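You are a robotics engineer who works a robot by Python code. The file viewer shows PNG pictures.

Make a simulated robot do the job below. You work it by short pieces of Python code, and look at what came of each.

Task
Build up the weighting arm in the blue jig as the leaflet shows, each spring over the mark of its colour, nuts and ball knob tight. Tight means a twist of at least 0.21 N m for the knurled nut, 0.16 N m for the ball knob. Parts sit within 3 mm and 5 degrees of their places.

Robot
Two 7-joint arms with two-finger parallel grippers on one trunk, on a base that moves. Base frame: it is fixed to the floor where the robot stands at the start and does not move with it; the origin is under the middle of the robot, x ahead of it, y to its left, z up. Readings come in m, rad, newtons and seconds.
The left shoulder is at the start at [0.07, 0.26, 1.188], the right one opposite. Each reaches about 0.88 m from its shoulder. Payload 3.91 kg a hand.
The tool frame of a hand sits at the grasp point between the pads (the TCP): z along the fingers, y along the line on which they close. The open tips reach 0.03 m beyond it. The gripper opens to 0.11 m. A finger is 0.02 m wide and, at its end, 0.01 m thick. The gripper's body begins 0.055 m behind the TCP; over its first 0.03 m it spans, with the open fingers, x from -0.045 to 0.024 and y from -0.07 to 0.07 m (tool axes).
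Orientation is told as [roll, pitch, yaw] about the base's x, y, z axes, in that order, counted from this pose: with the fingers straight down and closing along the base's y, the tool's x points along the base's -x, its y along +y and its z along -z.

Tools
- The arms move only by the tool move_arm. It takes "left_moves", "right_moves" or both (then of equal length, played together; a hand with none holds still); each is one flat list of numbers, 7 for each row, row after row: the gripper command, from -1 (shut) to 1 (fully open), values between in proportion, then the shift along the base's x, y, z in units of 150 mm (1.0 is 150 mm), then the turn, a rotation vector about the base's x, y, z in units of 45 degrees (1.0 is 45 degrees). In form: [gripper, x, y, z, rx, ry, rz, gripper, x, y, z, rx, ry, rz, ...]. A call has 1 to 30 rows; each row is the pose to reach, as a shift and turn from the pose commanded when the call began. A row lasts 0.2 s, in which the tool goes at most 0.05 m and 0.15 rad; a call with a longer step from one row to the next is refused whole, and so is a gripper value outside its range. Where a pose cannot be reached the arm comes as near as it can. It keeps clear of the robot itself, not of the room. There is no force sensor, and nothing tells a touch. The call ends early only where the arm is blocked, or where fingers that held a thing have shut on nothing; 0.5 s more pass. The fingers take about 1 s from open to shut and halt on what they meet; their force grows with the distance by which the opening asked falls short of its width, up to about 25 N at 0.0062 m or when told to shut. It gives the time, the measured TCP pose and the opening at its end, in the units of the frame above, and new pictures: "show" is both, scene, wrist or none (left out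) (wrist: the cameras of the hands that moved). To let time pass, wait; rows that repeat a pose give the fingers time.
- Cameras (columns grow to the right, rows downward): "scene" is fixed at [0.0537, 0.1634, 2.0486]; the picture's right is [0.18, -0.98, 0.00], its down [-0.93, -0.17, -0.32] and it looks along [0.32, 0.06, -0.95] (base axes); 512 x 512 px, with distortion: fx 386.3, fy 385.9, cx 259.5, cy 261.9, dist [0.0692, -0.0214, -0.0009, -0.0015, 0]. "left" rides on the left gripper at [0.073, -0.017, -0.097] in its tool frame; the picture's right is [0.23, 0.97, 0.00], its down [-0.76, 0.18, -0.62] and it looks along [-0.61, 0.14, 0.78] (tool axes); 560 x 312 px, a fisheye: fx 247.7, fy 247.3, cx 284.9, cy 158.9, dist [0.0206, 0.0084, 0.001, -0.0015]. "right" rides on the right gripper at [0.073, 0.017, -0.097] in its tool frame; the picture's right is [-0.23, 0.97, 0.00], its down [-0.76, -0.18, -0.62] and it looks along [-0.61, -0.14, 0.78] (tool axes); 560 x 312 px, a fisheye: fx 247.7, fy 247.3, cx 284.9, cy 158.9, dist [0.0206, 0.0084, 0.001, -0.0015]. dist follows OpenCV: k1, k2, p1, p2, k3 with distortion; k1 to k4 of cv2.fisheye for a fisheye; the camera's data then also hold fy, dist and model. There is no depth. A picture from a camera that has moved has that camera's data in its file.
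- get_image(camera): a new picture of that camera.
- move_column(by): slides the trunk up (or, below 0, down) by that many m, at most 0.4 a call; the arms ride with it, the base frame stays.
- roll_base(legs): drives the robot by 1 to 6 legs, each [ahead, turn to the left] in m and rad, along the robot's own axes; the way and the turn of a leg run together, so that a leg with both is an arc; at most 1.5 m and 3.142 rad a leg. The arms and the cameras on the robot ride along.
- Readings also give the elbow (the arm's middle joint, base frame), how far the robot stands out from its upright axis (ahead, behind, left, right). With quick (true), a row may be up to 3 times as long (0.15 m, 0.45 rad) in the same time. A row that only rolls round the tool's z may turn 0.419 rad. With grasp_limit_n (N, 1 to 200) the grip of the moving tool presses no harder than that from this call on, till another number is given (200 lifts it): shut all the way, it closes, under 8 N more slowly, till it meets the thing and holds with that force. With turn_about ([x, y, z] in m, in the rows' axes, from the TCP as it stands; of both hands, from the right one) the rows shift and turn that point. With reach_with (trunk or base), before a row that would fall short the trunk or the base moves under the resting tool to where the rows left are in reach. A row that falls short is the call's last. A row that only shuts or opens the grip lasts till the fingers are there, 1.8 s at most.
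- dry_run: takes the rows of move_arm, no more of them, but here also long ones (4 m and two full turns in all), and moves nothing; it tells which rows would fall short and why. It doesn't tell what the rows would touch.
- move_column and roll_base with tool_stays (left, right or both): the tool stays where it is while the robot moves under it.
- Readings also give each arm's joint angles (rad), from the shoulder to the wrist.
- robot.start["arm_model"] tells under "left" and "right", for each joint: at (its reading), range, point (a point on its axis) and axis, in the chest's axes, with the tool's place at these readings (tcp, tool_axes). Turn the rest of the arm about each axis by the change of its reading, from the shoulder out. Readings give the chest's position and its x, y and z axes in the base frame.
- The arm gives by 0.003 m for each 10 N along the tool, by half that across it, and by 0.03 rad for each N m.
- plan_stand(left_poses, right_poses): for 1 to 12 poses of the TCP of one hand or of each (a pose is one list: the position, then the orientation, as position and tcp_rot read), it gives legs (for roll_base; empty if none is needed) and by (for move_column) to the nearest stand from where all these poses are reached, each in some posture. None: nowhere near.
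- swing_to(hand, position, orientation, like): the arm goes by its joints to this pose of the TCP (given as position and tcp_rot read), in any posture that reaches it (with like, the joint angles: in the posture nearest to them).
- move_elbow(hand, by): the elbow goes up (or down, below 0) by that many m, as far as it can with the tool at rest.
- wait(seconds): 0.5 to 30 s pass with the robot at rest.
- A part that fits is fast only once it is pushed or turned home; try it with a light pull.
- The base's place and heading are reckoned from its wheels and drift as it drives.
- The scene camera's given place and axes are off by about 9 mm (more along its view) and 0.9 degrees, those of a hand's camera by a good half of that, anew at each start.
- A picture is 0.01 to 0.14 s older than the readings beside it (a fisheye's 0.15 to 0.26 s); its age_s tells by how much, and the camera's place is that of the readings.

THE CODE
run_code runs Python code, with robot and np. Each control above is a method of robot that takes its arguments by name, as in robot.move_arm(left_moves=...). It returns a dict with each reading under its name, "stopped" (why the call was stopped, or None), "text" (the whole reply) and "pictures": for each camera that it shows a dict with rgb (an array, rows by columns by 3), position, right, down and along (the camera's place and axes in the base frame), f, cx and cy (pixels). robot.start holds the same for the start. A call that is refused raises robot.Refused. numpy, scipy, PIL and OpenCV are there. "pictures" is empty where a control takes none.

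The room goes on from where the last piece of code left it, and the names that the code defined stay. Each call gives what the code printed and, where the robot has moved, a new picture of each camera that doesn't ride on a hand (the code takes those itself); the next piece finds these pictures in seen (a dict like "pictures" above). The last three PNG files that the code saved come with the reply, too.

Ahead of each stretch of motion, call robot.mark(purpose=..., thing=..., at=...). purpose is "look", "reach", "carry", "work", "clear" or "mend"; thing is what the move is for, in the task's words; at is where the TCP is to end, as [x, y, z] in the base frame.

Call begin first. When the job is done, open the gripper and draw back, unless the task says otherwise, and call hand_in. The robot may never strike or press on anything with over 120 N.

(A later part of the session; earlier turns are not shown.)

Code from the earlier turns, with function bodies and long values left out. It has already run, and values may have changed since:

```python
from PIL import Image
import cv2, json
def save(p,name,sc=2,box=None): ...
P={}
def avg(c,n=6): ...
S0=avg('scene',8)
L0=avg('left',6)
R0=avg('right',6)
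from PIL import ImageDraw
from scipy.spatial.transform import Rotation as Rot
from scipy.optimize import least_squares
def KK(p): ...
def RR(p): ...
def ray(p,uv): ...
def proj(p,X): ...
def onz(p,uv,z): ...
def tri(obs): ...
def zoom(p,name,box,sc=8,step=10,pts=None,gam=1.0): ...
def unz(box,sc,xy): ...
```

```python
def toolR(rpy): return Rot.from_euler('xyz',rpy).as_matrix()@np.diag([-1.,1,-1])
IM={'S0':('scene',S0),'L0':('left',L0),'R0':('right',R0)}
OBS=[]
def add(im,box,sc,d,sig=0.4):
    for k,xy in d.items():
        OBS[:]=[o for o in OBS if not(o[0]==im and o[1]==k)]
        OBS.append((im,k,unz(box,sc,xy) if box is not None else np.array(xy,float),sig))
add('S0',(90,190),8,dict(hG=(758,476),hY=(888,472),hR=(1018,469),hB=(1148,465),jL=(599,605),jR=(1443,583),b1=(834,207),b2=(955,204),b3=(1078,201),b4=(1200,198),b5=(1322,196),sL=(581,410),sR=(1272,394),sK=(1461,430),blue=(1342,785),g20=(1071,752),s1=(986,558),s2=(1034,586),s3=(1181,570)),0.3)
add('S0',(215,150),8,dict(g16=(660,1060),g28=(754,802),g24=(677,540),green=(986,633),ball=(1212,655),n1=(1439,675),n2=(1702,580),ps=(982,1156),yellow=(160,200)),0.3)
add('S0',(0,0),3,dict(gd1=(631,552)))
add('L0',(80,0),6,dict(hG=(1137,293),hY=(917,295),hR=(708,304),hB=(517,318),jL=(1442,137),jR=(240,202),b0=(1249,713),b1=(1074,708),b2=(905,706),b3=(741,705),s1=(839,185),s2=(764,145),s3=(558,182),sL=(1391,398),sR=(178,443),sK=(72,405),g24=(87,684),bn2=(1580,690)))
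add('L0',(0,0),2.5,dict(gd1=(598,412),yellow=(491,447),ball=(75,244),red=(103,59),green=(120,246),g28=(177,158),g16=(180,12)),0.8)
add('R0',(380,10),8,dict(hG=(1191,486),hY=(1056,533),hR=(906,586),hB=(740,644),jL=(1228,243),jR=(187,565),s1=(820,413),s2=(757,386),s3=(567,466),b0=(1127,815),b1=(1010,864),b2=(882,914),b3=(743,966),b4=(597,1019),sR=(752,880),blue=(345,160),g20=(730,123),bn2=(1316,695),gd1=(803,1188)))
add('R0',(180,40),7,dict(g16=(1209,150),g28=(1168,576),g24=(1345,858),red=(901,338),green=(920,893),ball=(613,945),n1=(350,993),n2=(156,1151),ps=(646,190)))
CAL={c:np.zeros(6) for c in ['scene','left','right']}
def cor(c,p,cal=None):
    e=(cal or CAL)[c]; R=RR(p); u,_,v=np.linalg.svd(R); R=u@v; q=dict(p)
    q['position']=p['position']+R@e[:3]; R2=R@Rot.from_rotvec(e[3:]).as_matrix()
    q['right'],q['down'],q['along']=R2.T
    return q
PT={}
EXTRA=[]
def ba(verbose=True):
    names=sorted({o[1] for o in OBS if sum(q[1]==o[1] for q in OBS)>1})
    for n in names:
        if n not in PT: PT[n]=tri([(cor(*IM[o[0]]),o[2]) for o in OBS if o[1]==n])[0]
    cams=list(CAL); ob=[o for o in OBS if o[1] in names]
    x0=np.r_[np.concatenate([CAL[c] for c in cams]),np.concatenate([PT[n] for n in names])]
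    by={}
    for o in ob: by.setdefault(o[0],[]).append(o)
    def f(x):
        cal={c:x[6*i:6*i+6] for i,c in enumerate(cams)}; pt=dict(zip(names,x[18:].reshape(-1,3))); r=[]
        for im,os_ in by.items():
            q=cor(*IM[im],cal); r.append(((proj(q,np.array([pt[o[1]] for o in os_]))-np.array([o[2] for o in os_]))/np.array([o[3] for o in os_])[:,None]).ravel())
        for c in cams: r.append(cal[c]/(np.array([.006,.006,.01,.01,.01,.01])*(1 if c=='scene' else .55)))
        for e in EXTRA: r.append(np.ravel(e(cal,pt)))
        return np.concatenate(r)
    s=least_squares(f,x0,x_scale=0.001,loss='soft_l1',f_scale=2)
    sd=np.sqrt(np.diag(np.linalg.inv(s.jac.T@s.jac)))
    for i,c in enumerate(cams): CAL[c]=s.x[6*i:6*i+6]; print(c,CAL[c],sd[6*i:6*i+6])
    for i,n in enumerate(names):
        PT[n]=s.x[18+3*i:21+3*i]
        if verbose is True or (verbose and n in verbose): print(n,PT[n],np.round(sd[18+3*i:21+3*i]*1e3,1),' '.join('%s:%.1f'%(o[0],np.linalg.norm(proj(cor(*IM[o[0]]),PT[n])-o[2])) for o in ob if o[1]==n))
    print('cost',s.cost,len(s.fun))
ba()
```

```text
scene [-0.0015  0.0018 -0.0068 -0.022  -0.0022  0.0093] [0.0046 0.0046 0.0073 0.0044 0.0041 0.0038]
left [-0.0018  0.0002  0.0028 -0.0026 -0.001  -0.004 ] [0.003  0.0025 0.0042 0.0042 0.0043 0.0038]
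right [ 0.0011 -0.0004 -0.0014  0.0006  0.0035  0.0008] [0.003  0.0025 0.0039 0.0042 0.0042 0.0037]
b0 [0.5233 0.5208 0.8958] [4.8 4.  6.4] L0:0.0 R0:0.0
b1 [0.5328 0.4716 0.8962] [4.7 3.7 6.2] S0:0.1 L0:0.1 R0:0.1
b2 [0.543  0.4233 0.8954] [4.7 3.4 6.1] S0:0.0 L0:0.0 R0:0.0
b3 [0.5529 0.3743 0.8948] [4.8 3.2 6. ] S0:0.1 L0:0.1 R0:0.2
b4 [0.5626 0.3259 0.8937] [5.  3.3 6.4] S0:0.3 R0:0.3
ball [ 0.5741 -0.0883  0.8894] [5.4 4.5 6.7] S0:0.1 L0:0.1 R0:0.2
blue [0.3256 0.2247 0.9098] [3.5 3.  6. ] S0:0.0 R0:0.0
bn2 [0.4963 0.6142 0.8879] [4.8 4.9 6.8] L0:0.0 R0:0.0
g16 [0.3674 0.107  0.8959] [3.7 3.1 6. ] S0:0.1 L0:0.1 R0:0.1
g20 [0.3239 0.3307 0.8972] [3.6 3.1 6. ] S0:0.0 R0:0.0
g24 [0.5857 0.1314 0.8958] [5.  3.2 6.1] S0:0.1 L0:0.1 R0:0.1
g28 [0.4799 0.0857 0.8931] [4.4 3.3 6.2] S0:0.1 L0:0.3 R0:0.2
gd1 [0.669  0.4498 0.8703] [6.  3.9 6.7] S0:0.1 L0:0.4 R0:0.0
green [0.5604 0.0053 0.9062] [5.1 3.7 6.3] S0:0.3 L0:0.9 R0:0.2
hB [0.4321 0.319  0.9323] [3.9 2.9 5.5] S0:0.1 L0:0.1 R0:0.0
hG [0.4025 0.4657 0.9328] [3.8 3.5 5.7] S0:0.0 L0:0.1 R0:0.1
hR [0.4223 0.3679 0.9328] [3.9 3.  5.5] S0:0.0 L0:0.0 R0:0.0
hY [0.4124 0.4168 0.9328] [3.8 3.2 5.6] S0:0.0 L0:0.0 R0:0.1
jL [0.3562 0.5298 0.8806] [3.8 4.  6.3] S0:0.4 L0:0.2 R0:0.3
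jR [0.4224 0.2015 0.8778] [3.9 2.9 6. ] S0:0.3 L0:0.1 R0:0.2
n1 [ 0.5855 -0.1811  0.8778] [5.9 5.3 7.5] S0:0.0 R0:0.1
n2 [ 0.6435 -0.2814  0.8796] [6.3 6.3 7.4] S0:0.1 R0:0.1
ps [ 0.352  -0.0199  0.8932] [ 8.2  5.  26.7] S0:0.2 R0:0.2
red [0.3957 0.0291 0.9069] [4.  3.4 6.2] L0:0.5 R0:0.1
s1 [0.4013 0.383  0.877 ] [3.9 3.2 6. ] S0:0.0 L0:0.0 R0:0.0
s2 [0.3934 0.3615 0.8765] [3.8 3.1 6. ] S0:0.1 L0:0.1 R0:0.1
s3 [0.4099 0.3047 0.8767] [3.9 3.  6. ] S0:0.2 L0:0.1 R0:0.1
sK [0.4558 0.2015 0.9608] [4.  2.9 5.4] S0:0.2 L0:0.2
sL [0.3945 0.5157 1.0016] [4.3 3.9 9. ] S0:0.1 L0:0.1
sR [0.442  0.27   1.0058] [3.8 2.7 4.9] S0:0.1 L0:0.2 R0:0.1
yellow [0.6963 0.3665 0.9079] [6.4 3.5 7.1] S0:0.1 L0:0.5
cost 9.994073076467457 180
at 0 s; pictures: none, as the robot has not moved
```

```python
S=cor('scene',S0)
for t,c in zip([(112,768),(258,762),(402,755),(545,748)],[(175,800),(312,798),(447,793),(582,790)]):
    print([onz(S,unz((90,190),8,t),z) for z in (0.97,0.99,1.01)],[onz(S,unz((90,190),8,c),z) for z in (0.9,0.92)])
print('table',[onz(S,unz((0,0),3,c),0.868) for c in [(1408,917),(420,945),(318,465)]])
print('leaflet',[onz(S,unz((0,0),3,c),0.868) for c in [(962,642),(1345,631)]],[onz(S,unz((0,0),3,c),z) for z in (1.0,1.05) for c in [(992,377),(1447,360)]])
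YAW=np.arctan2(PT['hB'][0]-PT['hG'][0],PT['hG'][1]-PT['hB'][1]); print(np.degrees(YAW))
def ps(h,pos,yaw):
    r=robot.plan_stand(**{h+'_poses':[list(map(float,pos))+[0,0,float(yaw)]]}); return r['text'].replace('\n',' | ')
for h,n,pos,yaw in [('left','p4',(0.28,0.51,1.0),YAW),('left','p1',(0.25,0.66,1.0),YAW),('left','yel',(0.696,0.366,0.92),YAW),('left','green',(0.56,0.005,0.92),0),('left','red',(0.396,0.03,0.92),0),('left','blue',(0.326,0.225,0.92),YAW),('left','n1',(0.5855,-0.181,0.9),0),('left','ball',(0.574,-0.088,0.9),0),('right','n2',(0.6435,-0.281,0.9),0),('right','sR',(0.442,0.27,1.03),0),('right','sK',(0.456,0.2,1.0),0),('right','hB',(0.432,0.319,1.03),0),('right','hR',(0.422,0.368,1.03),0),('right','sL',(0.39,0.515,1.03),0),('left','bar',(0.548,0.399,0.91),YAW+np.pi/2),('left','bar',(0.548,0.399,0.91),YAW-np.pi/2)]:
    print(h,n,ps(h,pos,yaw))
```

```text
[array([0.2433, 0.6562, 0.97  ]), array([0.2398, 0.6471, 0.99  ]), array([0.2362, 0.638 , 1.01  ])] [array([0.2477, 0.6611, 0.9   ]), array([0.2443, 0.6525, 0.92  ])]
[array([0.2541, 0.6061, 0.97  ]), array([0.2503, 0.598 , 0.99  ]), array([0.2465, 0.5898, 1.01  ])] [array([0.257 , 0.6107, 0.9   ]), array([0.2534, 0.603 , 0.92  ])]
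[array([0.2651, 0.5565, 0.97  ]), array([0.2611, 0.5493, 0.99  ]), array([0.2572, 0.5421, 1.01  ])] [array([0.2674, 0.5612, 0.9   ]), array([0.2636, 0.5543, 0.92  ])]
[array([0.2762, 0.507 , 0.97  ]), array([0.272 , 0.5006, 0.99  ]), array([0.2678, 0.4943, 1.01  ])] [array([0.2771, 0.5111, 0.9   ]), array([0.2731, 0.5051, 0.92  ])]
table [array([ 0.3919, -0.4199,  0.868 ]), array([0.1913, 0.5684, 0.868 ]), array([0.717 , 0.8295, 0.868 ])]
leaflet [array([0.6227, 0.0634, 0.868 ]), array([ 0.7042, -0.3492,  0.868 ])] [array([0.8687, 0.0824, 1.    ]), array([ 0.9607, -0.3829,  1.    ]), array([0.8299, 0.0863, 1.05  ]), array([ 0.9175, -0.357 ,  1.05  ])]
11.437919805874118
left p4 legs: [] | by: 0.0
left p1 legs: [] | by: 0.0
left yel legs: [[0.0, 0.785], [0.1061, 0.0], [0.0, -0.785]] | by: 0.0
left green legs: [] | by: 0.0
left red legs: [] | by: 0.2
left blue legs: [[0.0, -1.571], [-0.075, 0.0], [0.0, 1.571]] | by: 0.0
left n1 legs: [[0.0, -1.107], [0.1677, 0.0], [0.0, 1.107]] | by: 0.0
left ball legs: [[0.0, -0.262]] | by: 0.0
right n2 legs: [[0.075, 0.0]] | by: 0.0
right sR legs: [[0.0, -1.571], [-0.15, 0.0], [0.0, 1.571]] | by: 0.0
right sK legs: [[0.0, -1.571], [-0.075, 0.0], [0.0, 1.571]] | by: 0.0
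right hB legs: [[0.0, 0.785], [0.1061, 0.0], [0.0, -0.524]] | by: 0.0
right hR legs: [[0.0, -1.571], [-0.225, 0.0], [0.0, 1.571]] | by: 0.0
right sL legs: [[0.0, -1.571], [-0.375, 0.0], [0.0, 1.571]] | by: 0.0
left bar legs: [] | by: 0.0
left bar legs: [] | by: 0.0
at 0 s; pictures: scene
```

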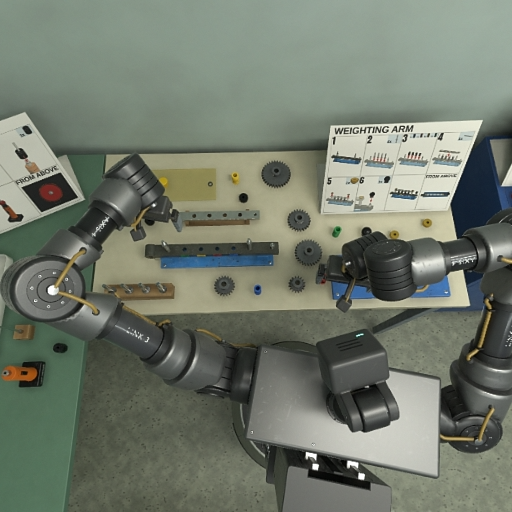

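```python
AM=robot.start['arm_model']
def rodr(a,t):
    K=np.array([[0,-a[2],a[1]],[a[2],0,-a[0]],[-a[1],a[0],0]]); return np.eye(3)+np.sin(t)*K+(1-np.cos(t))*K@K
AX={h:np.array(AM[h]['axis'])/np.linalg.norm(AM[h]['axis'],axis=1)[:,None] for h in AM}
PP={h:np.array(AM[h]['point']) for h in AM}
def fk(h,q,full=False):
    m=AM[h]; R=np.eye(3); t=np.zeros(3); pts=[]; axs=[]
    for i in range(7):
        p=PP[h][i]; pts.append(R@p+t); axs.append(R@AX[h][i]); Ri=rodr(AX[h][i],q[i]-m['at'][i]); t=t+R@(p-Ri@p); R=R@Ri
    o=(R@np.array(m['tcp'])+t, R@np.array(m['tool_axes']).T)
    return o+(np.array(pts),np.array(axs)) if full else o
rng=np.random.default_rng(0)
def ik(h,pos,R,q0=None,n=8):
    lo,hi=np.array(AM[h]['range']).T; lo=lo+.03; hi=hi-.03; out=[]
    def f(q):
        p,Q=fk(h,q); return np.r_[p-pos,0.3*Rot.from_matrix(Q@R.T).as_rotvec()]
    def J(q):
        p,Q,pts,axs=fk(h,q,True); return np.r_[np.cross(axs,p-pts).T,0.3*axs.T]
    for i in range(n):
        s0=np.clip(q0 if q0 is not None else AM[h]['at'],lo+1e-3,hi-1e-3) if i==0 else rng.uniform(lo,hi)
        s=least_squares(f,s0,J,bounds=(lo,hi),max_nfev=60); out.append((np.linalg.norm(s.fun),s.x))
        if out[-1][0]<3e-4: break
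    return min(out,key=lambda o:o[0])
T=[('left','p4',(0.277,0.51,0.96),YAW),('left','p1',(0.247,0.66,0.96),YAW),('left','hG',(0.40,0.466,1.08),YAW),('left','hB',(0.432,0.319,1.08),YAW),('left','hB',(0.432,0.319,0.98),YAW),('left','yel',(0.696,0.366,0.92),YAW),('left','green',(0.56,0.005,0.92),0),('left','red',(0.396,0.03,0.92),0),('left','blue',(0.326,0.225,0.92),YAW),('left','n1',(0.5855,-0.181,0.9),0),('left','ball',(0.574,-0.088,0.9),0),('right','n2',(0.6435,-0.281,0.9),0),('right','sR',(0.442,0.27,1.03),0),('right','sK',(0.456,0.2,1.0),0)]
for h,n,pos,yaw in T:
    print(h,n,[round(ik(h,np.array(pos)-[0,0,zc],toolR([0,0,yaw]),n=1)[0],3) for zc in (1.09,1.14,1.188,1.24,1.29,1.34,1.39)], ik(h,np.array(pos)-[0,0,1.188],toolR([0,0,yaw]),n=1)[1].round(2))
```

```text
left p4 [np.float64(0.0), np.float64(0.0), np.float64(0.0), np.float64(0.0), np.float64(0.0), np.float64(0.0), np.float64(0.0)] [ 0.19  1.85 -0.32  2.36 -1.29  0.11  2.51]
left p1 [np.float64(0.0), np.float64(0.001), np.float64(0.001), np.float64(0.0), np.float64(0.002), np.float64(0.001), np.float64(0.0)] [ 0.36  2.02 -0.83  1.91 -1.04  0.26  1.92]
left hG [np.float64(0.0), np.float64(0.0), np.float64(0.001), np.float64(0.001), np.float64(0.0), np.float64(0.018), np.float64(0.0)] [-0.33  2.24  0.31  2.08 -1.14  0.49  2.6 ]
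left hB [np.float64(0.0), np.float64(0.007), np.float64(0.012), np.float64(0.017), np.float64(0.019), np.float64(0.018), np.float64(0.017)] [-0.88  2.32  1.16  2.11 -1.44  0.47  2.97]
left hB [np.float64(0.013), np.float64(0.017), np.float64(0.019), np.float64(0.018), np.float64(0.017), np.float64(0.028), np.float64(0.062)] [-1.12  2.28  1.13  2.14 -1.33  0.22  2.97]
left yel [np.float64(0.072), np.float64(0.078), np.float64(0.09), np.float64(0.111), np.float64(0.137), np.float64(0.168), np.float64(0.202)] [-1.12  2.54  0.65  1.4  -0.8   0.4   2.61]
left green [np.float64(0.191), np.float64(0.2), np.float64(0.213), np.float64(0.231), np.float64(0.253), np.float64(0.279), np.float64(0.308)] [-1.12  2.54  1.03  2.04 -0.78  0.14  2.97]
left red [np.float64(0.168), np.float64(0.173), np.float64(0.18), np.float64(0.192), np.float64(0.211), np.float64(0.236), np.float64(0.265)] [-1.12  2.54  0.95  2.26 -0.74  0.08  2.97]
left blue [np.float64(0.112), np.float64(0.105), np.float64(0.097), np.float64(0.086), np.float64(0.089), np.float64(0.115), np.float64(0.15)] [-0.92  2.53  0.28  2.47 -0.4  -0.18  2.97]
left n1 [np.float64(0.345), np.float64(0.355), np.float64(0.368), np.float64(0.385), np.float64(0.405), np.float64(0.428), np.float64(0.454)] [-1.12  2.54  1.05  2.08 -0.6   0.1   2.97]
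left ball [np.float64(0.269), np.float64(0.279), np.float64(0.292), np.float64(0.311), np.float64(0.332), np.float64(0.357), np.float64(0.385)] [-1.12  2.54  1.02  2.07 -0.67  0.11  2.97]
right n2 [np.float64(0.143), np.float64(0.142), np.float64(0.144), np.float64(0.147), np.float64(0.153), np.float64(0.16), np.float64(0.17)] [ 2.02  0.21 -2.54  1.71 -0.75  0.17 -2.97]
right sR [np.float64(0.095), np.float64(0.095), np.float64(0.096), np.float64(0.097), np.float64(0.1), np.float64(0.103), np.float64(0.109)] [ 1.94 -0.37 -1.68  1.31 -1.2   0.36 -2.94]
right sK [np.float64(0.046), np.float64(0.046), np.float64(0.047), np.float64(0.049), np.float64(0.053), np.float64(0.059), np.float64(0.066)] [ 1.93 -0.37 -1.78  1.3  -1.22  0.38 -2.97]
at 0 s; pictures: none, as the robot has not moved
```

```python
import time
def fam(h,pos,yaw,zc=1.188,n=14,R=None):
    lo,hi=np.array(AM[h]['range']).T; out=[]
    R=toolR([0,0,yaw]) if R is None else R
    for i in range(n):
        s0=rng.uniform(lo,hi); s0[3]=1.8; s0[4]=-0.8; s0[5]=0
        e,q=ik(h,np.array(pos)-[0,0,zc],R,q0=s0,n=1)
        if e<1e-3: out.append(q)
    return sorted(out,key=lambda q:q[1])
t=time.time()
for h,n,pos,yaw in T:
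    F=fam(h,pos,yaw,n=40)
    print(h,n,len(F))
    for q in [F[i] for i in sorted(set(np.linspace(0,len(F)-1,5).astype(int)))] if F else []: print('   ',q.round(2),'elbow',(fk(h,q,True)[2][3]+[0,0,1.188]).round(2))
print(time.time()-t)
```

```text
left p4 18
    [2.35 0.3  2.13 2.35 0.52 0.09 2.44] elbow [0.33 0.4  1.42]
    [2.61 0.5  2.37 2.35 0.06 0.08 2.46] elbow [0.25 0.46 1.46]
    [ 0.33  1.76 -0.34  2.37 -1.44  0.12  2.51] elbow [0.08 0.63 1.25]
    [ 0.3   1.77 -0.33  2.37 -1.41  0.11  2.51] elbow [0.08 0.63 1.26]
    [-0.41  2.53 -0.67  2.36 -0.16  0.08  2.47] elbow [0.21 0.49 1.45]
left p1 23
    [2.3  0.56 1.89 1.94 0.68 0.33 2.37] elbow [0.3  0.48 1.38]
    [ 2.94  0.83  2.23  1.95 -0.3   0.37  2.11] elbow [0.14 0.55 1.42]
    [ 0.56  1.95 -0.87  1.9  -1.21  0.22  1.88] elbow [0.02 0.62 1.3 ]
    [ 0.36  2.03 -0.83  1.91 -1.03  0.26  1.92] elbow [0.04 0.61 1.33]
    [-0.09  2.25 -0.87  1.95 -0.47  0.35  2.06] elbow [0.11 0.57 1.41]
left hG 23
    [ 2.38 -0.1   2.03  2.09  0.85  0.53  2.92] elbow [0.34 0.25 1.45]
    [-0.49  2.08  0.65  2.06 -1.44  0.44  2.58] elbow [0.19 0.58 1.36]
    [-0.48  2.09  0.64  2.06 -1.42  0.44  2.58] elbow [0.19 0.58 1.36]
    [-0.43  2.13  0.53  2.07 -1.35  0.46  2.58] elbow [0.18 0.57 1.37]
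    [-0.28  2.43  0.05  2.09 -0.84  0.53  2.65] elbow [0.18 0.51 1.45]
left hB 0
left hB 0
left yel 16
    [ 1.43  0.05  0.16  0.1   1.27 -1.41 -1.14] elbow [0.45 0.28 1.16]
    [ 1.01  0.14  0.09  0.96  0.   -1.98  0.03] elbow [0.4  0.32 1.02]
    [ 1.62  0.16 -2.46  0.33 -1.27  0.85  2.05] elbow [0.45 0.3  1.18]
    [ 1.64  0.18 -2.44  0.39 -1.25  0.81  2.08] elbow [0.45 0.31 1.19]
    [ 1.24  0.22  0.35  0.43 -1.23 -1.85  1.09] elbow [0.43 0.35 1.1 ]
left green 21
    [ 2.03 -0.24 -2.54  1.42 -0.53  0.57 -2.96] elbow [0.41 0.15 1.33]
    [ 2.03 -0.24 -2.53  1.42 -0.54  0.57 -2.96] elbow [0.41 0.15 1.33]
    [ 2.02 -0.23 -2.52  1.42 -0.55  0.57 -2.97] elbow [0.41 0.15 1.32]
    [ 1.68 -0.06 -1.79  1.22 -1.39  0.18  2.85] elbow [0.44 0.21 1.22]
    [ 1.65 -0.05 -1.74  1.2  -1.44  0.14  2.82] elbow [0.45 0.21 1.21]
left red 6
    [ 2.26 -0.28 -2.5   2.08 -0.33  0.18 -2.59] elbow [0.36 0.14 1.4 ]
    [ 1.96 -0.02 -2.07  2.06 -0.95  0.12 -2.7 ] elbow [0.43 0.22 1.32]
    [ 1.88  0.01 -1.98  2.05 -1.08  0.1  -2.72] elbow [0.43 0.24 1.29]
    [ 1.85  0.03 -1.93  2.04 -1.13  0.09 -2.73] elbow [0.44 0.24 1.28]
    [ 1.66  0.07 -1.69  2.02 -1.43  0.03 -2.77] elbow [0.45 0.26 1.22]
left blue 0
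left n1 0
left ball 0
right n2 11
    [ 1.63 -0.33  1.82  1.04  1.39  0.17 -2.29] elbow [ 0.44 -0.17  1.2 ]
    [ 1.73  0.37 -2.1   1.11 -1.21  0.34  2.34] elbow [ 0.43 -0.37  1.23]
    [ 1.62  0.4  -1.8   1.02 -1.41  0.15  2.2 ] elbow [ 0.43 -0.38  1.2 ]
    [ 1.61  0.4  -1.78  1.01 -1.43  0.13  2.19] elbow [ 0.43 -0.38  1.2 ]
    [ 1.6   0.4  -1.76  1.01 -1.44  0.12  2.19] elbow [ 0.43 -0.38  1.19]
right sR 0
right sK 0
15.848486423492432
at 0 s; pictures: none, as the robot has not moved
```

```python
def vrod(a,t):
    K=np.array([[0,-a[2],a[1]],[a[2],0,-a[0]],[-a[1],a[0],0]]); return np.eye(3)+np.sin(t)[:,None,None]*K+(1-np.cos(t))[:,None,None]*(K@K)
def sample(h,N):
    m=AM[h]; lo,hi=np.array(m['range']).T; lo=lo+.06; hi=hi-.06; q=rng.uniform(lo,hi,(N,7))
    R=np.tile(np.eye(3),(N,1,1)); t=np.zeros((N,3))
    def step(i,R,t):
        Ri=vrod(AX[h][i],q[:,i]-m['at'][i]); p=PP[h][i]; return R@Ri,t+np.einsum('nij,nj->ni',R,p-Ri@p)
    for i in range(4): R,t=step(i,R,t)
    a=AX[h][5]; b=np.cross(AX[h][4],a); A=(R@a)[:,2]; B=(R@b)[:,2]
    q[:,4]=(m['at'][4]+np.arctan2(-A,B)+np.pi/2)%np.pi-np.pi/2; R,t=step(4,R,t)
    a=np.array(m['tool_axes'][2]); b=np.cross(AX[h][5],a)
    q[:,5]=(m['at'][5]+np.arctan2(-(R@b)[:,2],-(R@a)[:,2])+np.pi)%(2*np.pi)-np.pi; R,t=step(5,R,t)
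    y=R@np.array(m['tool_axes'][1]); yaw=np.arctan2(-y[:,0],y[:,1])
    q[:,6]=(m['at'][6]-yaw*np.sign(AX[h][6][2]))%(2*np.pi)
    ok=np.all((q[:,:6]>lo[:6])&(q[:,:6]<hi[:6]),1)
    return q[ok],(R@np.array(m['tcp'])+t)[ok]
Q,X=zip(*[sample('left',500000) for i in range(6)]); Q=np.concatenate(Q); X=np.concatenate(X)
fams={'A':(Q[:,1]>1.57)&(Q[:,5]>-.7),'B':(Q[:,1]<1.57)&(Q[:,2]<0)&(Q[:,5]>-.7),'C':(Q[:,1]<1.57)&(Q[:,2]>0)&(Q[:,5]>-.7)}
for dz in (-0.12,-0.28):
  for f in 'AB':
    m=fams[f]&(abs(X[:,2]-dz)<0.02); x=X[m]; q=Q[m]
    print('dz',dz,f); ys=np.arange(0.8,-0.16,-0.05); print('     '+' '.join('%4.0f'%(y*100) for y in ys))
    for xx in np.arange(0.75,0.14,-0.05):
        row=[]
        for y in ys:
            k=(abs(x[:,0]-xx)<.015)&(abs(x[:,1]-y)<.015); row.append('%4.1f'%np.median(q[k,6]) if k.sum() else '   .')
        print('%4.2f '%xx+' '.join(row))
```

```text
dz -0.12 A
       80   75   70   65   60   55   50   45   40   35   30   25   20   15   10    5   -0   -5  -10  -15
0.75    .    .    .    .    .    .    .    .    .    .    .    .    .    .    .    .    .    .    .    .
0.70    .    .    .    .    .    .    .    .    .    .    .    .    .    .    .    .    .    .    .    .
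0.65    .    .    .    .    .    .    .    .    .    .    .    .    .    .    .    .    .    .    .    .
0.60    .    .    .    .    .    .  1.9  2.1    .    .    .    .    .    .    .    .    .    .    .    .
0.55    .  2.4  2.1  1.6  1.7  2.0  2.1  2.2  2.3  2.4    .    .    .    .    .    .    .    .    .    .
0.50    .  2.4  1.7  1.8  1.9  2.0  2.2  2.3  2.5  2.6  2.7    .    .    .    .    .    .    .    .    .
0.45  2.1  2.1  1.8  1.8  1.9  2.0  2.2  2.4  2.6  2.7  2.9  3.0    .    .    .    .    .    .    .    .
0.40  2.0  1.8  1.6  1.8  1.9  2.1  2.3  2.5  2.7  2.9  3.0  3.2    .    .    .    .    .    .    .    .
0.35  1.5  1.5  1.6  1.8  1.9  2.2  2.3  2.5  2.7  2.9  3.1  3.3    .    .    .    .    .    .    .    .
0.30  1.9  1.7  1.7  1.8  2.0  2.2  2.3  2.5    .    .    .    .    .    .    .    .    .    .    .    .
0.25  1.6  1.9  1.6  1.7  1.9  2.1  2.3    .    .    .    .    .    .    .    .    .    .    .    .    .
0.20  1.7  1.7  1.5  1.7  1.9  2.0    .    .    .    .    .    .    .    .    .    .    .    .    .    .
0.15  1.8  1.7  1.5  1.6  1.8  1.9    .    .    .    .    .    .    .    .    .    .    .    .    .    .
dz -0.12 B
       80   75   70   65   60   55   50   45   40   35   30   25   20   15   10    5   -0   -5  -10  -15
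0.75    .    .    .    .    .    .    .    .    .    .    .    .    .    .    .    .    .    .    .    .
0.70    .    .    .    .    .    .    .    .    .    .    .    .  2.1    .    .    .    .    .    .    .
0.65    .    .    .    .    .    .    .    .  2.0  2.1  2.3  2.4  2.5  2.6  2.5  2.6    .    .    .    .
0.60    .    .    .    .    .    .  1.9  2.0  2.2  2.3  2.5  2.6  2.6  2.8  2.8  2.9  2.8  3.1    .    .
0.55    .    .    .    .  1.6  1.8  2.1  2.2  2.3  2.5  2.6  2.7  2.8  3.0  2.9  3.1  3.1  3.0    .    .
0.50    .    .    .    .    .    .  2.1  2.2  2.5  2.6  2.7  2.9  3.0  3.1  3.2  3.2  3.3  3.4  3.1    .
0.45    .    .    .    .    .    .    .  2.4  2.6  2.7  2.9  3.0  3.2  3.3  3.3  3.4  3.5  3.5  3.5    .
0.40    .    .    .    .    .    .    .    .  2.6  2.9  3.0  3.2  3.3  3.4  3.5  3.6  3.6  3.6  3.6    .
0.35    .    .    .    .    .    .    .    .  2.8  2.9    .  3.3  3.4  3.6  3.7  3.7  3.8  3.8  3.7    .
0.30    .    .    .    .    .    .    .    .    .    .    .    .    .    .  3.9  3.9  4.0  3.9  3.9    .
0.25    .    .    .    .    .    .    .    .    .    .    .    .    .    .    .  4.0  4.1  4.1  4.1    .
0.20    .    .    .    .    .    .    .    .    .    .    .    .    .    .    .    .  4.3  4.3  4.3    .
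0.15    .    .    .    .    .    .    .    .    .    .    .    .    .    .    .    .    .  4.5    .    .
dz -0.28 A
       80   75   70   65   60   55   50   45   40   35   30   25   20   15   10    5   -0   -5  -10  -15
0.75    .    .    .    .    .    .    .    .    .    .    .    .    .    .    .    .    .    .    .    .
0.70    .    .    .    .    .    .    .    .    .    .    .    .    .    .    .    .    .    .    .    .
0.65    .    .    .    .    .    .    .    .    .    .    .    .    .    .    .    .    .    .    .    .
0.60    .    .    .    .    .    .    .    .    .    .    .    .    .    .    .    .    .    .    .    .
0.55    .    .    .    .  2.1  2.2  2.3  2.4  2.5    .    .    .    .    .    .    .    .    .    .    .
0.50    .    .  1.9  2.0  2.0  2.2  2.3  2.4  2.5  2.6    .    .    .    .    .    .    .    .    .    .
0.45    .  2.1  1.9  1.9  2.0  2.2  2.3  2.5  2.6  2.8    .    .    .    .    .    .    .    .    .    .
0.40  1.8  1.6  1.9  1.8  2.0  2.1  2.3  2.5  2.7  2.9  3.0    .    .    .    .    .    .    .    .    .
0.35  1.5  1.5  1.6  1.8  2.0  2.1  2.3  2.5  2.7  2.9  3.1    .    .    .    .    .    .    .    .    .
0.30  1.3  1.4  1.6  1.8  1.9  2.1  2.3  2.5  2.7    .    .    .    .    .    .    .    .    .    .    .
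0.25  1.3  1.5  1.6  1.8  1.9  2.1  2.3    .    .    .    .    .    .    .    .    .    .    .    .    .
0.20  1.3  1.6  1.7  1.8  1.9  2.0  2.2    .    .    .    .    .    .    .    .    .    .    .    .    .
0.15  1.4  1.5  1.6  1.7  1.8  1.9    .    .    .    .    .    .    .    .    .    .    .    .    .    .
dz -0.28 B
       80   75   70   65   60   55   50   45   40   35   30   25   20   15   10    5   -0   -5  -10  -15
0.75    .    .    .    .    .    .    .    .    .    .    .    .    .    .    .    .    .    .    .    .
0.70    .    .    .    .    .    .    .    .  1.8  1.9  2.0  2.1  2.2  2.3  2.6    .    .    .    .    .
0.65    .    .    .    .    .  1.5  1.6  1.8  2.1  2.0  2.2  2.3  2.6  2.6  2.5  2.5  2.8    .    .    .
0.60    .    .    .    .  1.5  1.8  1.9  2.1  2.2  2.5  2.4  2.6  2.7  2.7  2.9  2.8  2.8  2.7    .    .
0.55    .    .    .  1.4  1.7  1.9  2.1  2.2  2.3  2.4  2.6  2.8  2.8  2.9  3.0  3.0  3.1  3.0  2.9    .
0.50    .  1.2  1.2  1.6  1.8  2.0  2.1  2.3  2.4  2.6  2.7  2.9  3.0  3.1  3.1  3.2  3.2  3.2  3.2    .
0.45    .  1.1  1.4  1.6  1.8  2.0  2.2  2.4  2.6  2.7  2.9  3.0  3.1  3.2  3.3  3.4  3.5  3.5  3.4    .
0.40  1.0  1.3  1.4  1.7  1.9  2.0  2.2  2.4  2.6  2.8  3.0  3.2  3.3  3.4  3.5  3.6  3.6  3.6  3.5    .
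0.35  1.0  1.3  1.4  1.6  1.9  2.1  2.3  2.5  2.7  2.9  3.1  3.3  3.5  3.6  3.7  3.7  3.8  3.7  3.6    .
0.30  1.0  1.2    .    .    .    .  2.3  2.5    .    .    .    .    .    .  3.8  3.9  3.9  3.9  3.8    .
0.25    .    .    .    .    .    .    .    .    .    .    .    .    .    .    .  4.1  4.2  4.1    .    .
0.20    .    .    .    .    .    .    .    .    .    .    .    .    .    .    .    .    .    .    .    .
0.15    .    .    .    .    .    .    .    .    .    .    .    .    .    .    .    .    .    .    .    .
at 0 s; pictures: none, as the robot has not moved
```

```python
CMD={h:dict(p=np.array(AM[h]['tcp'])+[0,0,1.1876],R=Rot.identity(),g=0.11) for h in AM}
for h in AM: CMD[h]['p']=(CMD[h]['p']+np.array(robot.start[h+'_position']))/2
LAST=robot.start; LOG=[]
def Rz(y): return Rot.from_euler('z',y)
def gcmd(w): return float(np.clip(w/0.055-1,-1,1))
def path(h,wps,v=0.04,w=0.13,blend=0.02,ease=True):
    """wps: list of (pos,Rot or None,gap or None) -> list of poses, corners rounded, eased"""
    c=CMD[h]; Ps=[c['p']]; Rs=[c['R']]; Gs=[c['g']]
    for p,R,g in wps:
        Ps.append(np.array(p,float) if p is not None else Ps[-1]); Rs.append(R if R is not None else Rs[-1]); Gs.append(g if g is not None else Gs[-1])
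    Ps=np.array(Ps); d=[max(np.linalg.norm(Ps[i+1]-Ps[i])/v,(Rs[i+1]*Rs[i].inv()).magnitude()/w,1e-3) for i in range(len(wps))]
    s=np.r_[0,np.cumsum(d)]; Ltot=s[-1]
    n=int(np.ceil(Ltot+(1.0 if ease else 0)-1e-6)); wt=np.ones(n)
    if ease and n>=3: wt[0]=wt[-1]=0.5
    u=np.cumsum(wt)/wt.sum()*Ltot; out=[]
    for x in u:
        b=min(blend/v,x,Ltot-x); xs=x+np.linspace(-b,b,21)
        p=np.array([np.interp(xs,s,Ps[:,k]).mean() for k in range(3)])
        i=min(np.searchsorted(s,x,side='right')-1,len(d)-1); f=min((x-s[i])/d[i],1)
        R=Rot.from_rotvec((Rs[i+1]*Rs[i].inv()).as_rotvec()*f)*Rs[i]
        out.append((p,R,np.interp(x,s,Gs)))
    return out
def rows(h,poses):
    c=CMD[h]; o=[]; prev=np.zeros(3)
    for p,R,g in poses:
        rv=(R*c['R'].inv()).as_rotvec(); n=np.linalg.norm(rv)
        if n>1e-6:
            alt=rv-rv/n*2*np.pi
            if np.linalg.norm(alt-prev)<np.linalg.norm(rv-prev): rv=alt
        prev=rv; o+=[gcmd(g)]+list((p-c['p'])/0.15)+list(rv/(np.pi/4))
    return [float(x) for x in o]
def status(h,r=None):
    r=r or LAST; c=CMD[h]; p=np.array(r[h+'_position']); e=(Rot.from_euler('xyz',r[h+'_tcp_rot'])*c['R'].inv()).as_rotvec()
    print('t %.1f'%r['time_s'],h,p,'err mm',((p-c['p'])*1e3).round(1),'rot err',e.round(3),'yaw %.3f'%r[h+'_tcp_rot'][2],'gap',r[h+'_finger_gap'],'q',r[h+'_joint angles'],'chest',r['chest position'][2],'STOP: '+str(r['stopped']) if r['stopped'] else '')
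def play(show=None,quiet=False,kw={},**hp):
    global LAST
    n=max(len(v) for v in hp.values())
    hp={h:v+[v[-1]]*(n-len(v)) for h,v in hp.items()}
    r=robot.move_arm(**{h+'_moves':rows(h,v) for h,v in hp.items()},**kw); LAST=r
    for h,v in hp.items():
        CMD[h]=dict(p=v[-1][0].copy(),R=v[-1][1],g=v[-1][2]); LOG.append((h,dict(CMD[h]),r))
        if not quiet or r['stopped']: status(h,r)
    if r['stopped']: print(r['text']); raise RuntimeError('stopped')
    return r
def go(h,wps,kw={},**k): return play(kw=kw,**{h:path(h,wps,**k)})
def grip(h,g,**kw): return play(kw=kw,**{h:[(CMD[h]['p'],CMD[h]['R'],g)]})
def dry(h,wps,**k):
    r=robot.dry_run(**{h+'_moves':rows(h,path(h,wps,**k))}); print(r['text']); return r
RD={'L0':robot.start,'R0':robot.start}; CM={'L0':dict(CMD['left']),'R0':dict(CMD['right'])}
def snap(c,name,n=4):
    robot.get_image(camera=c); p=avg(c,n); IM[name]=(c,p); RD[name]=LAST
    if c!='scene': CM[name]=dict(CMD[c])
    return p
def C(name): return cor(*IM[name])
def mark(purpose,thing,at): robot.mark(purpose=purpose,thing=thing,at=[round(float(x),4) for x in at])
RA=Rz(YAW-np.pi/2)
r=dry('left',[((0.272,0.503,1.07),RA,0.045),((0.272,0.503,0.99),None,None),((0.272,0.503,1.08),None,None),((0.432,0.319,1.08),None,None),((0.432,0.319,1.0),None,None)],v=0.05,w=.15)
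print(r.keys())
```

```text
every row is in reach
dict_keys(['stopped', 'text', 'every row is in reach', 'pictures'])
at 0 s; pictures: scene
```

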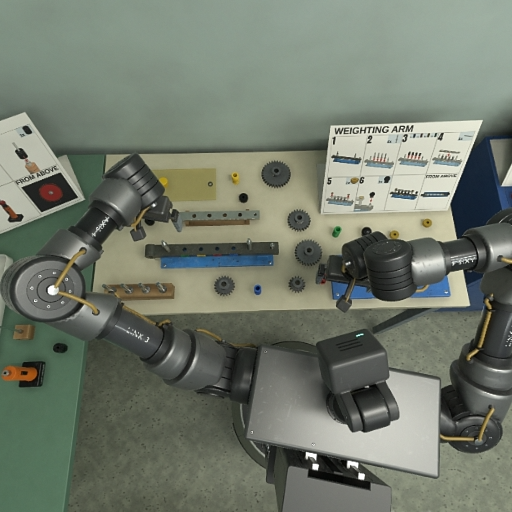

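```python
mark('reach','first plunger',(0.272,0.503,0.99))
go('left',[((0.272,0.503,1.06),RA,0.045)])
p=snap('left','L1'); save(p,'a.png',3)
s=snap('scene','S1'); zoom(s,'b.png',(90,160,290,310),8)
print(p['position'],CMD['left']['p']+RA.apply([-.073,-.017,.097]))
```

```text
t 2.8 left [0.2705 0.5025 1.0596] err mm [-1.5 -0.5 -0.4] rot err [-0.001 -0.003 -0.004] yaw -1.375 gap 0.045 q [0.258, 2.149, -0.243, 2.389, -1.175, 0.408, 0.953] chest 1.188 
[0.2398 0.5723 1.1566] [0.2409 0.5712 1.157 ]
at 3 s; pictures: scene, a.png, b.png
```

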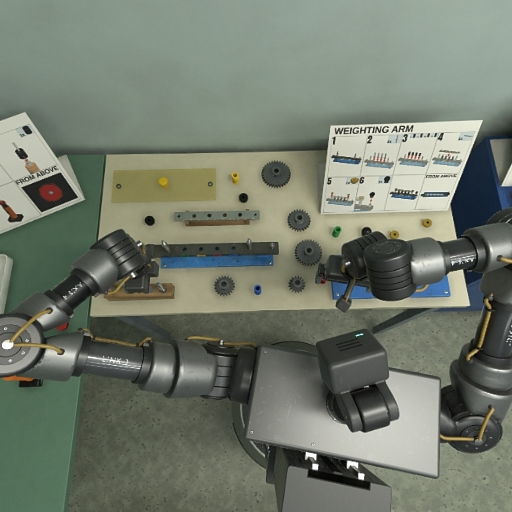

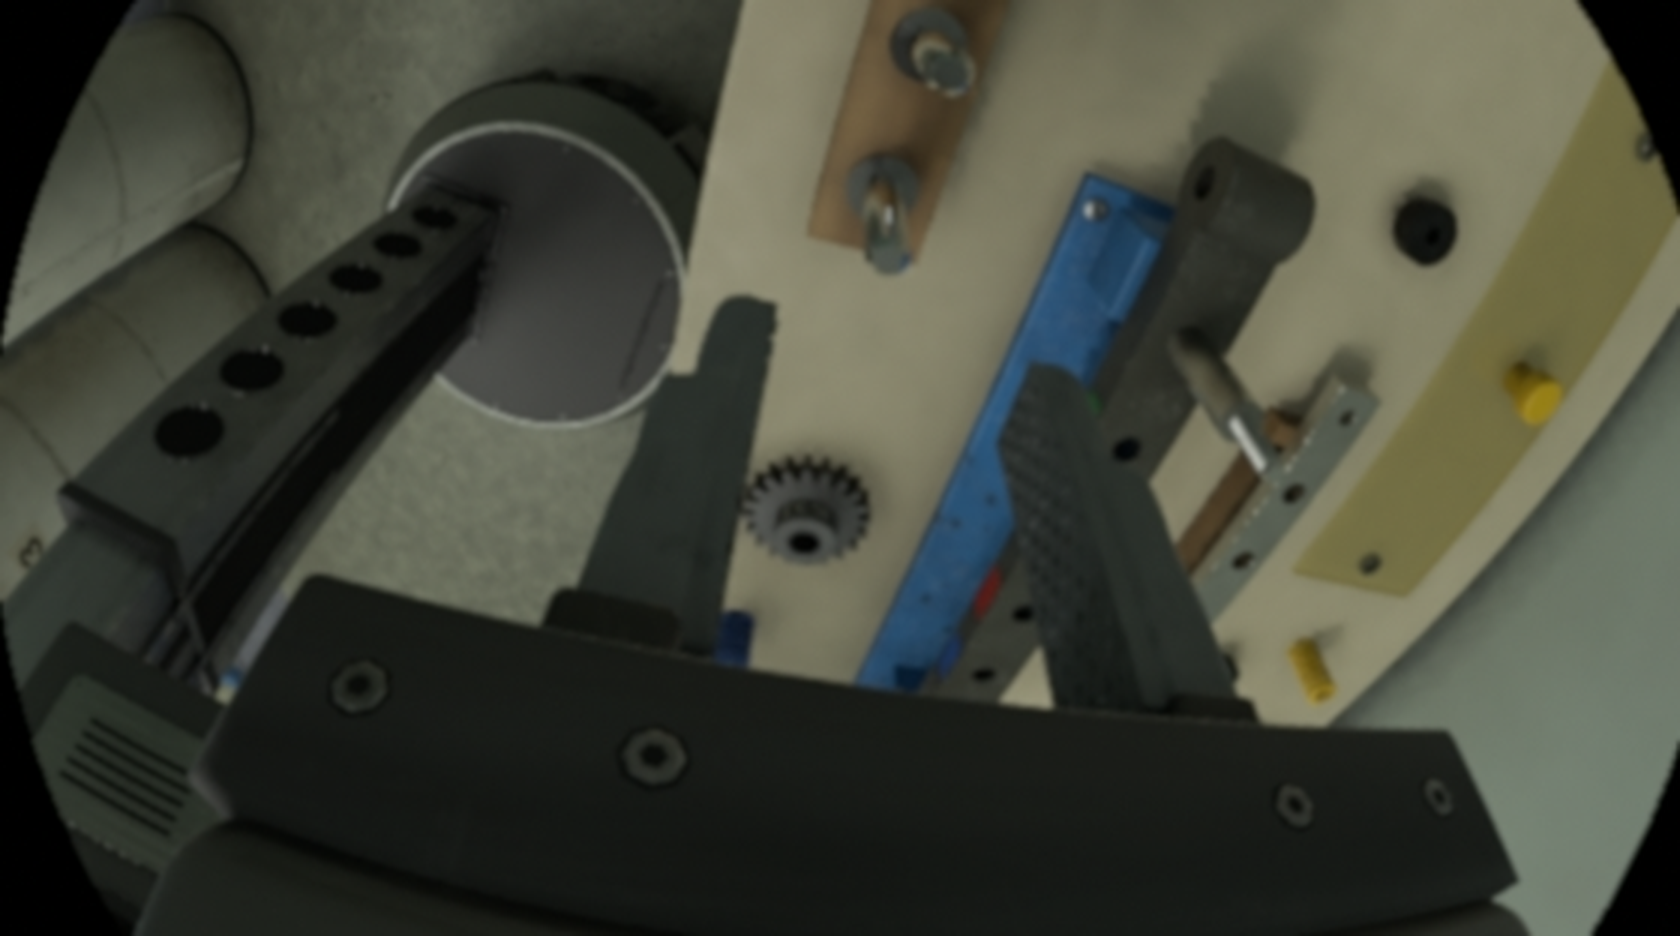

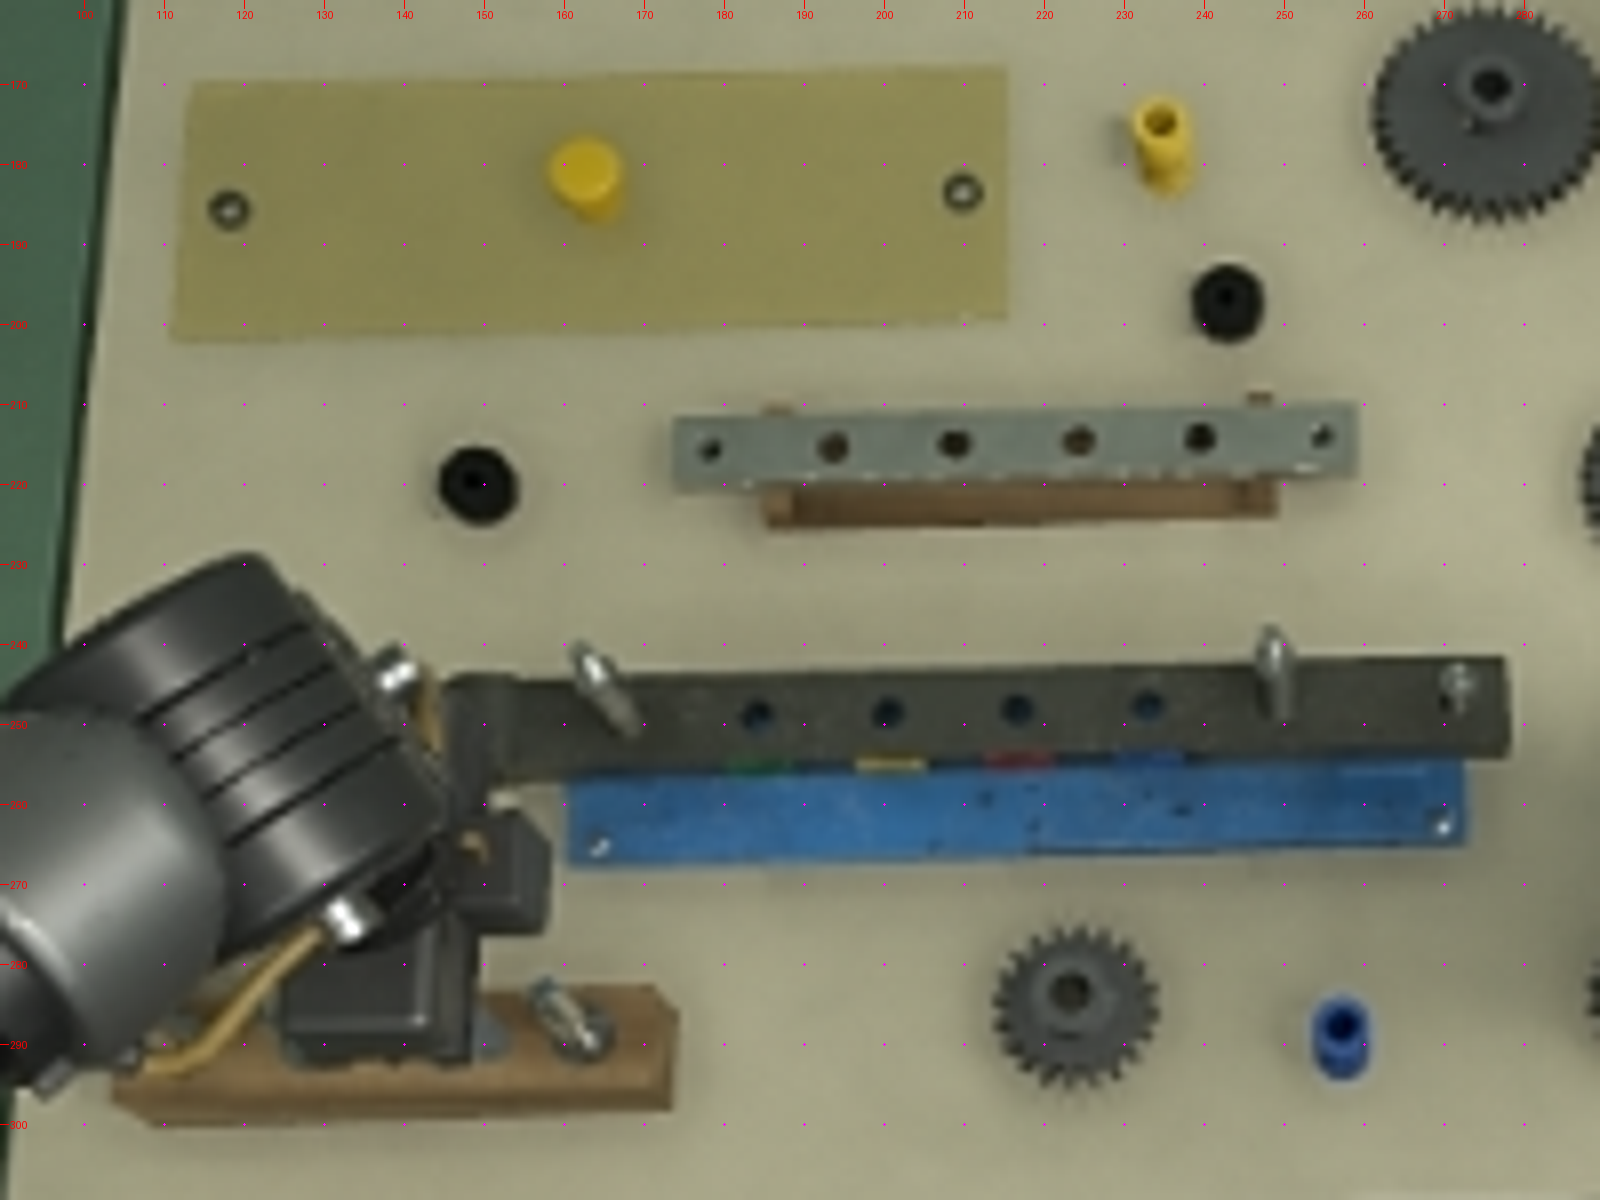

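```python
zoom(p,'a.png',(230,0,380,160),8,20,gam=.7)
zoom(p,'b.png',(350,50,560,240),7,20,gam=.7)
zoom(p,'c.png',(230,130,400,240),8,20,gam=.7)
```

```text
at 3 s; pictures: a.png, b.png, c.png
```

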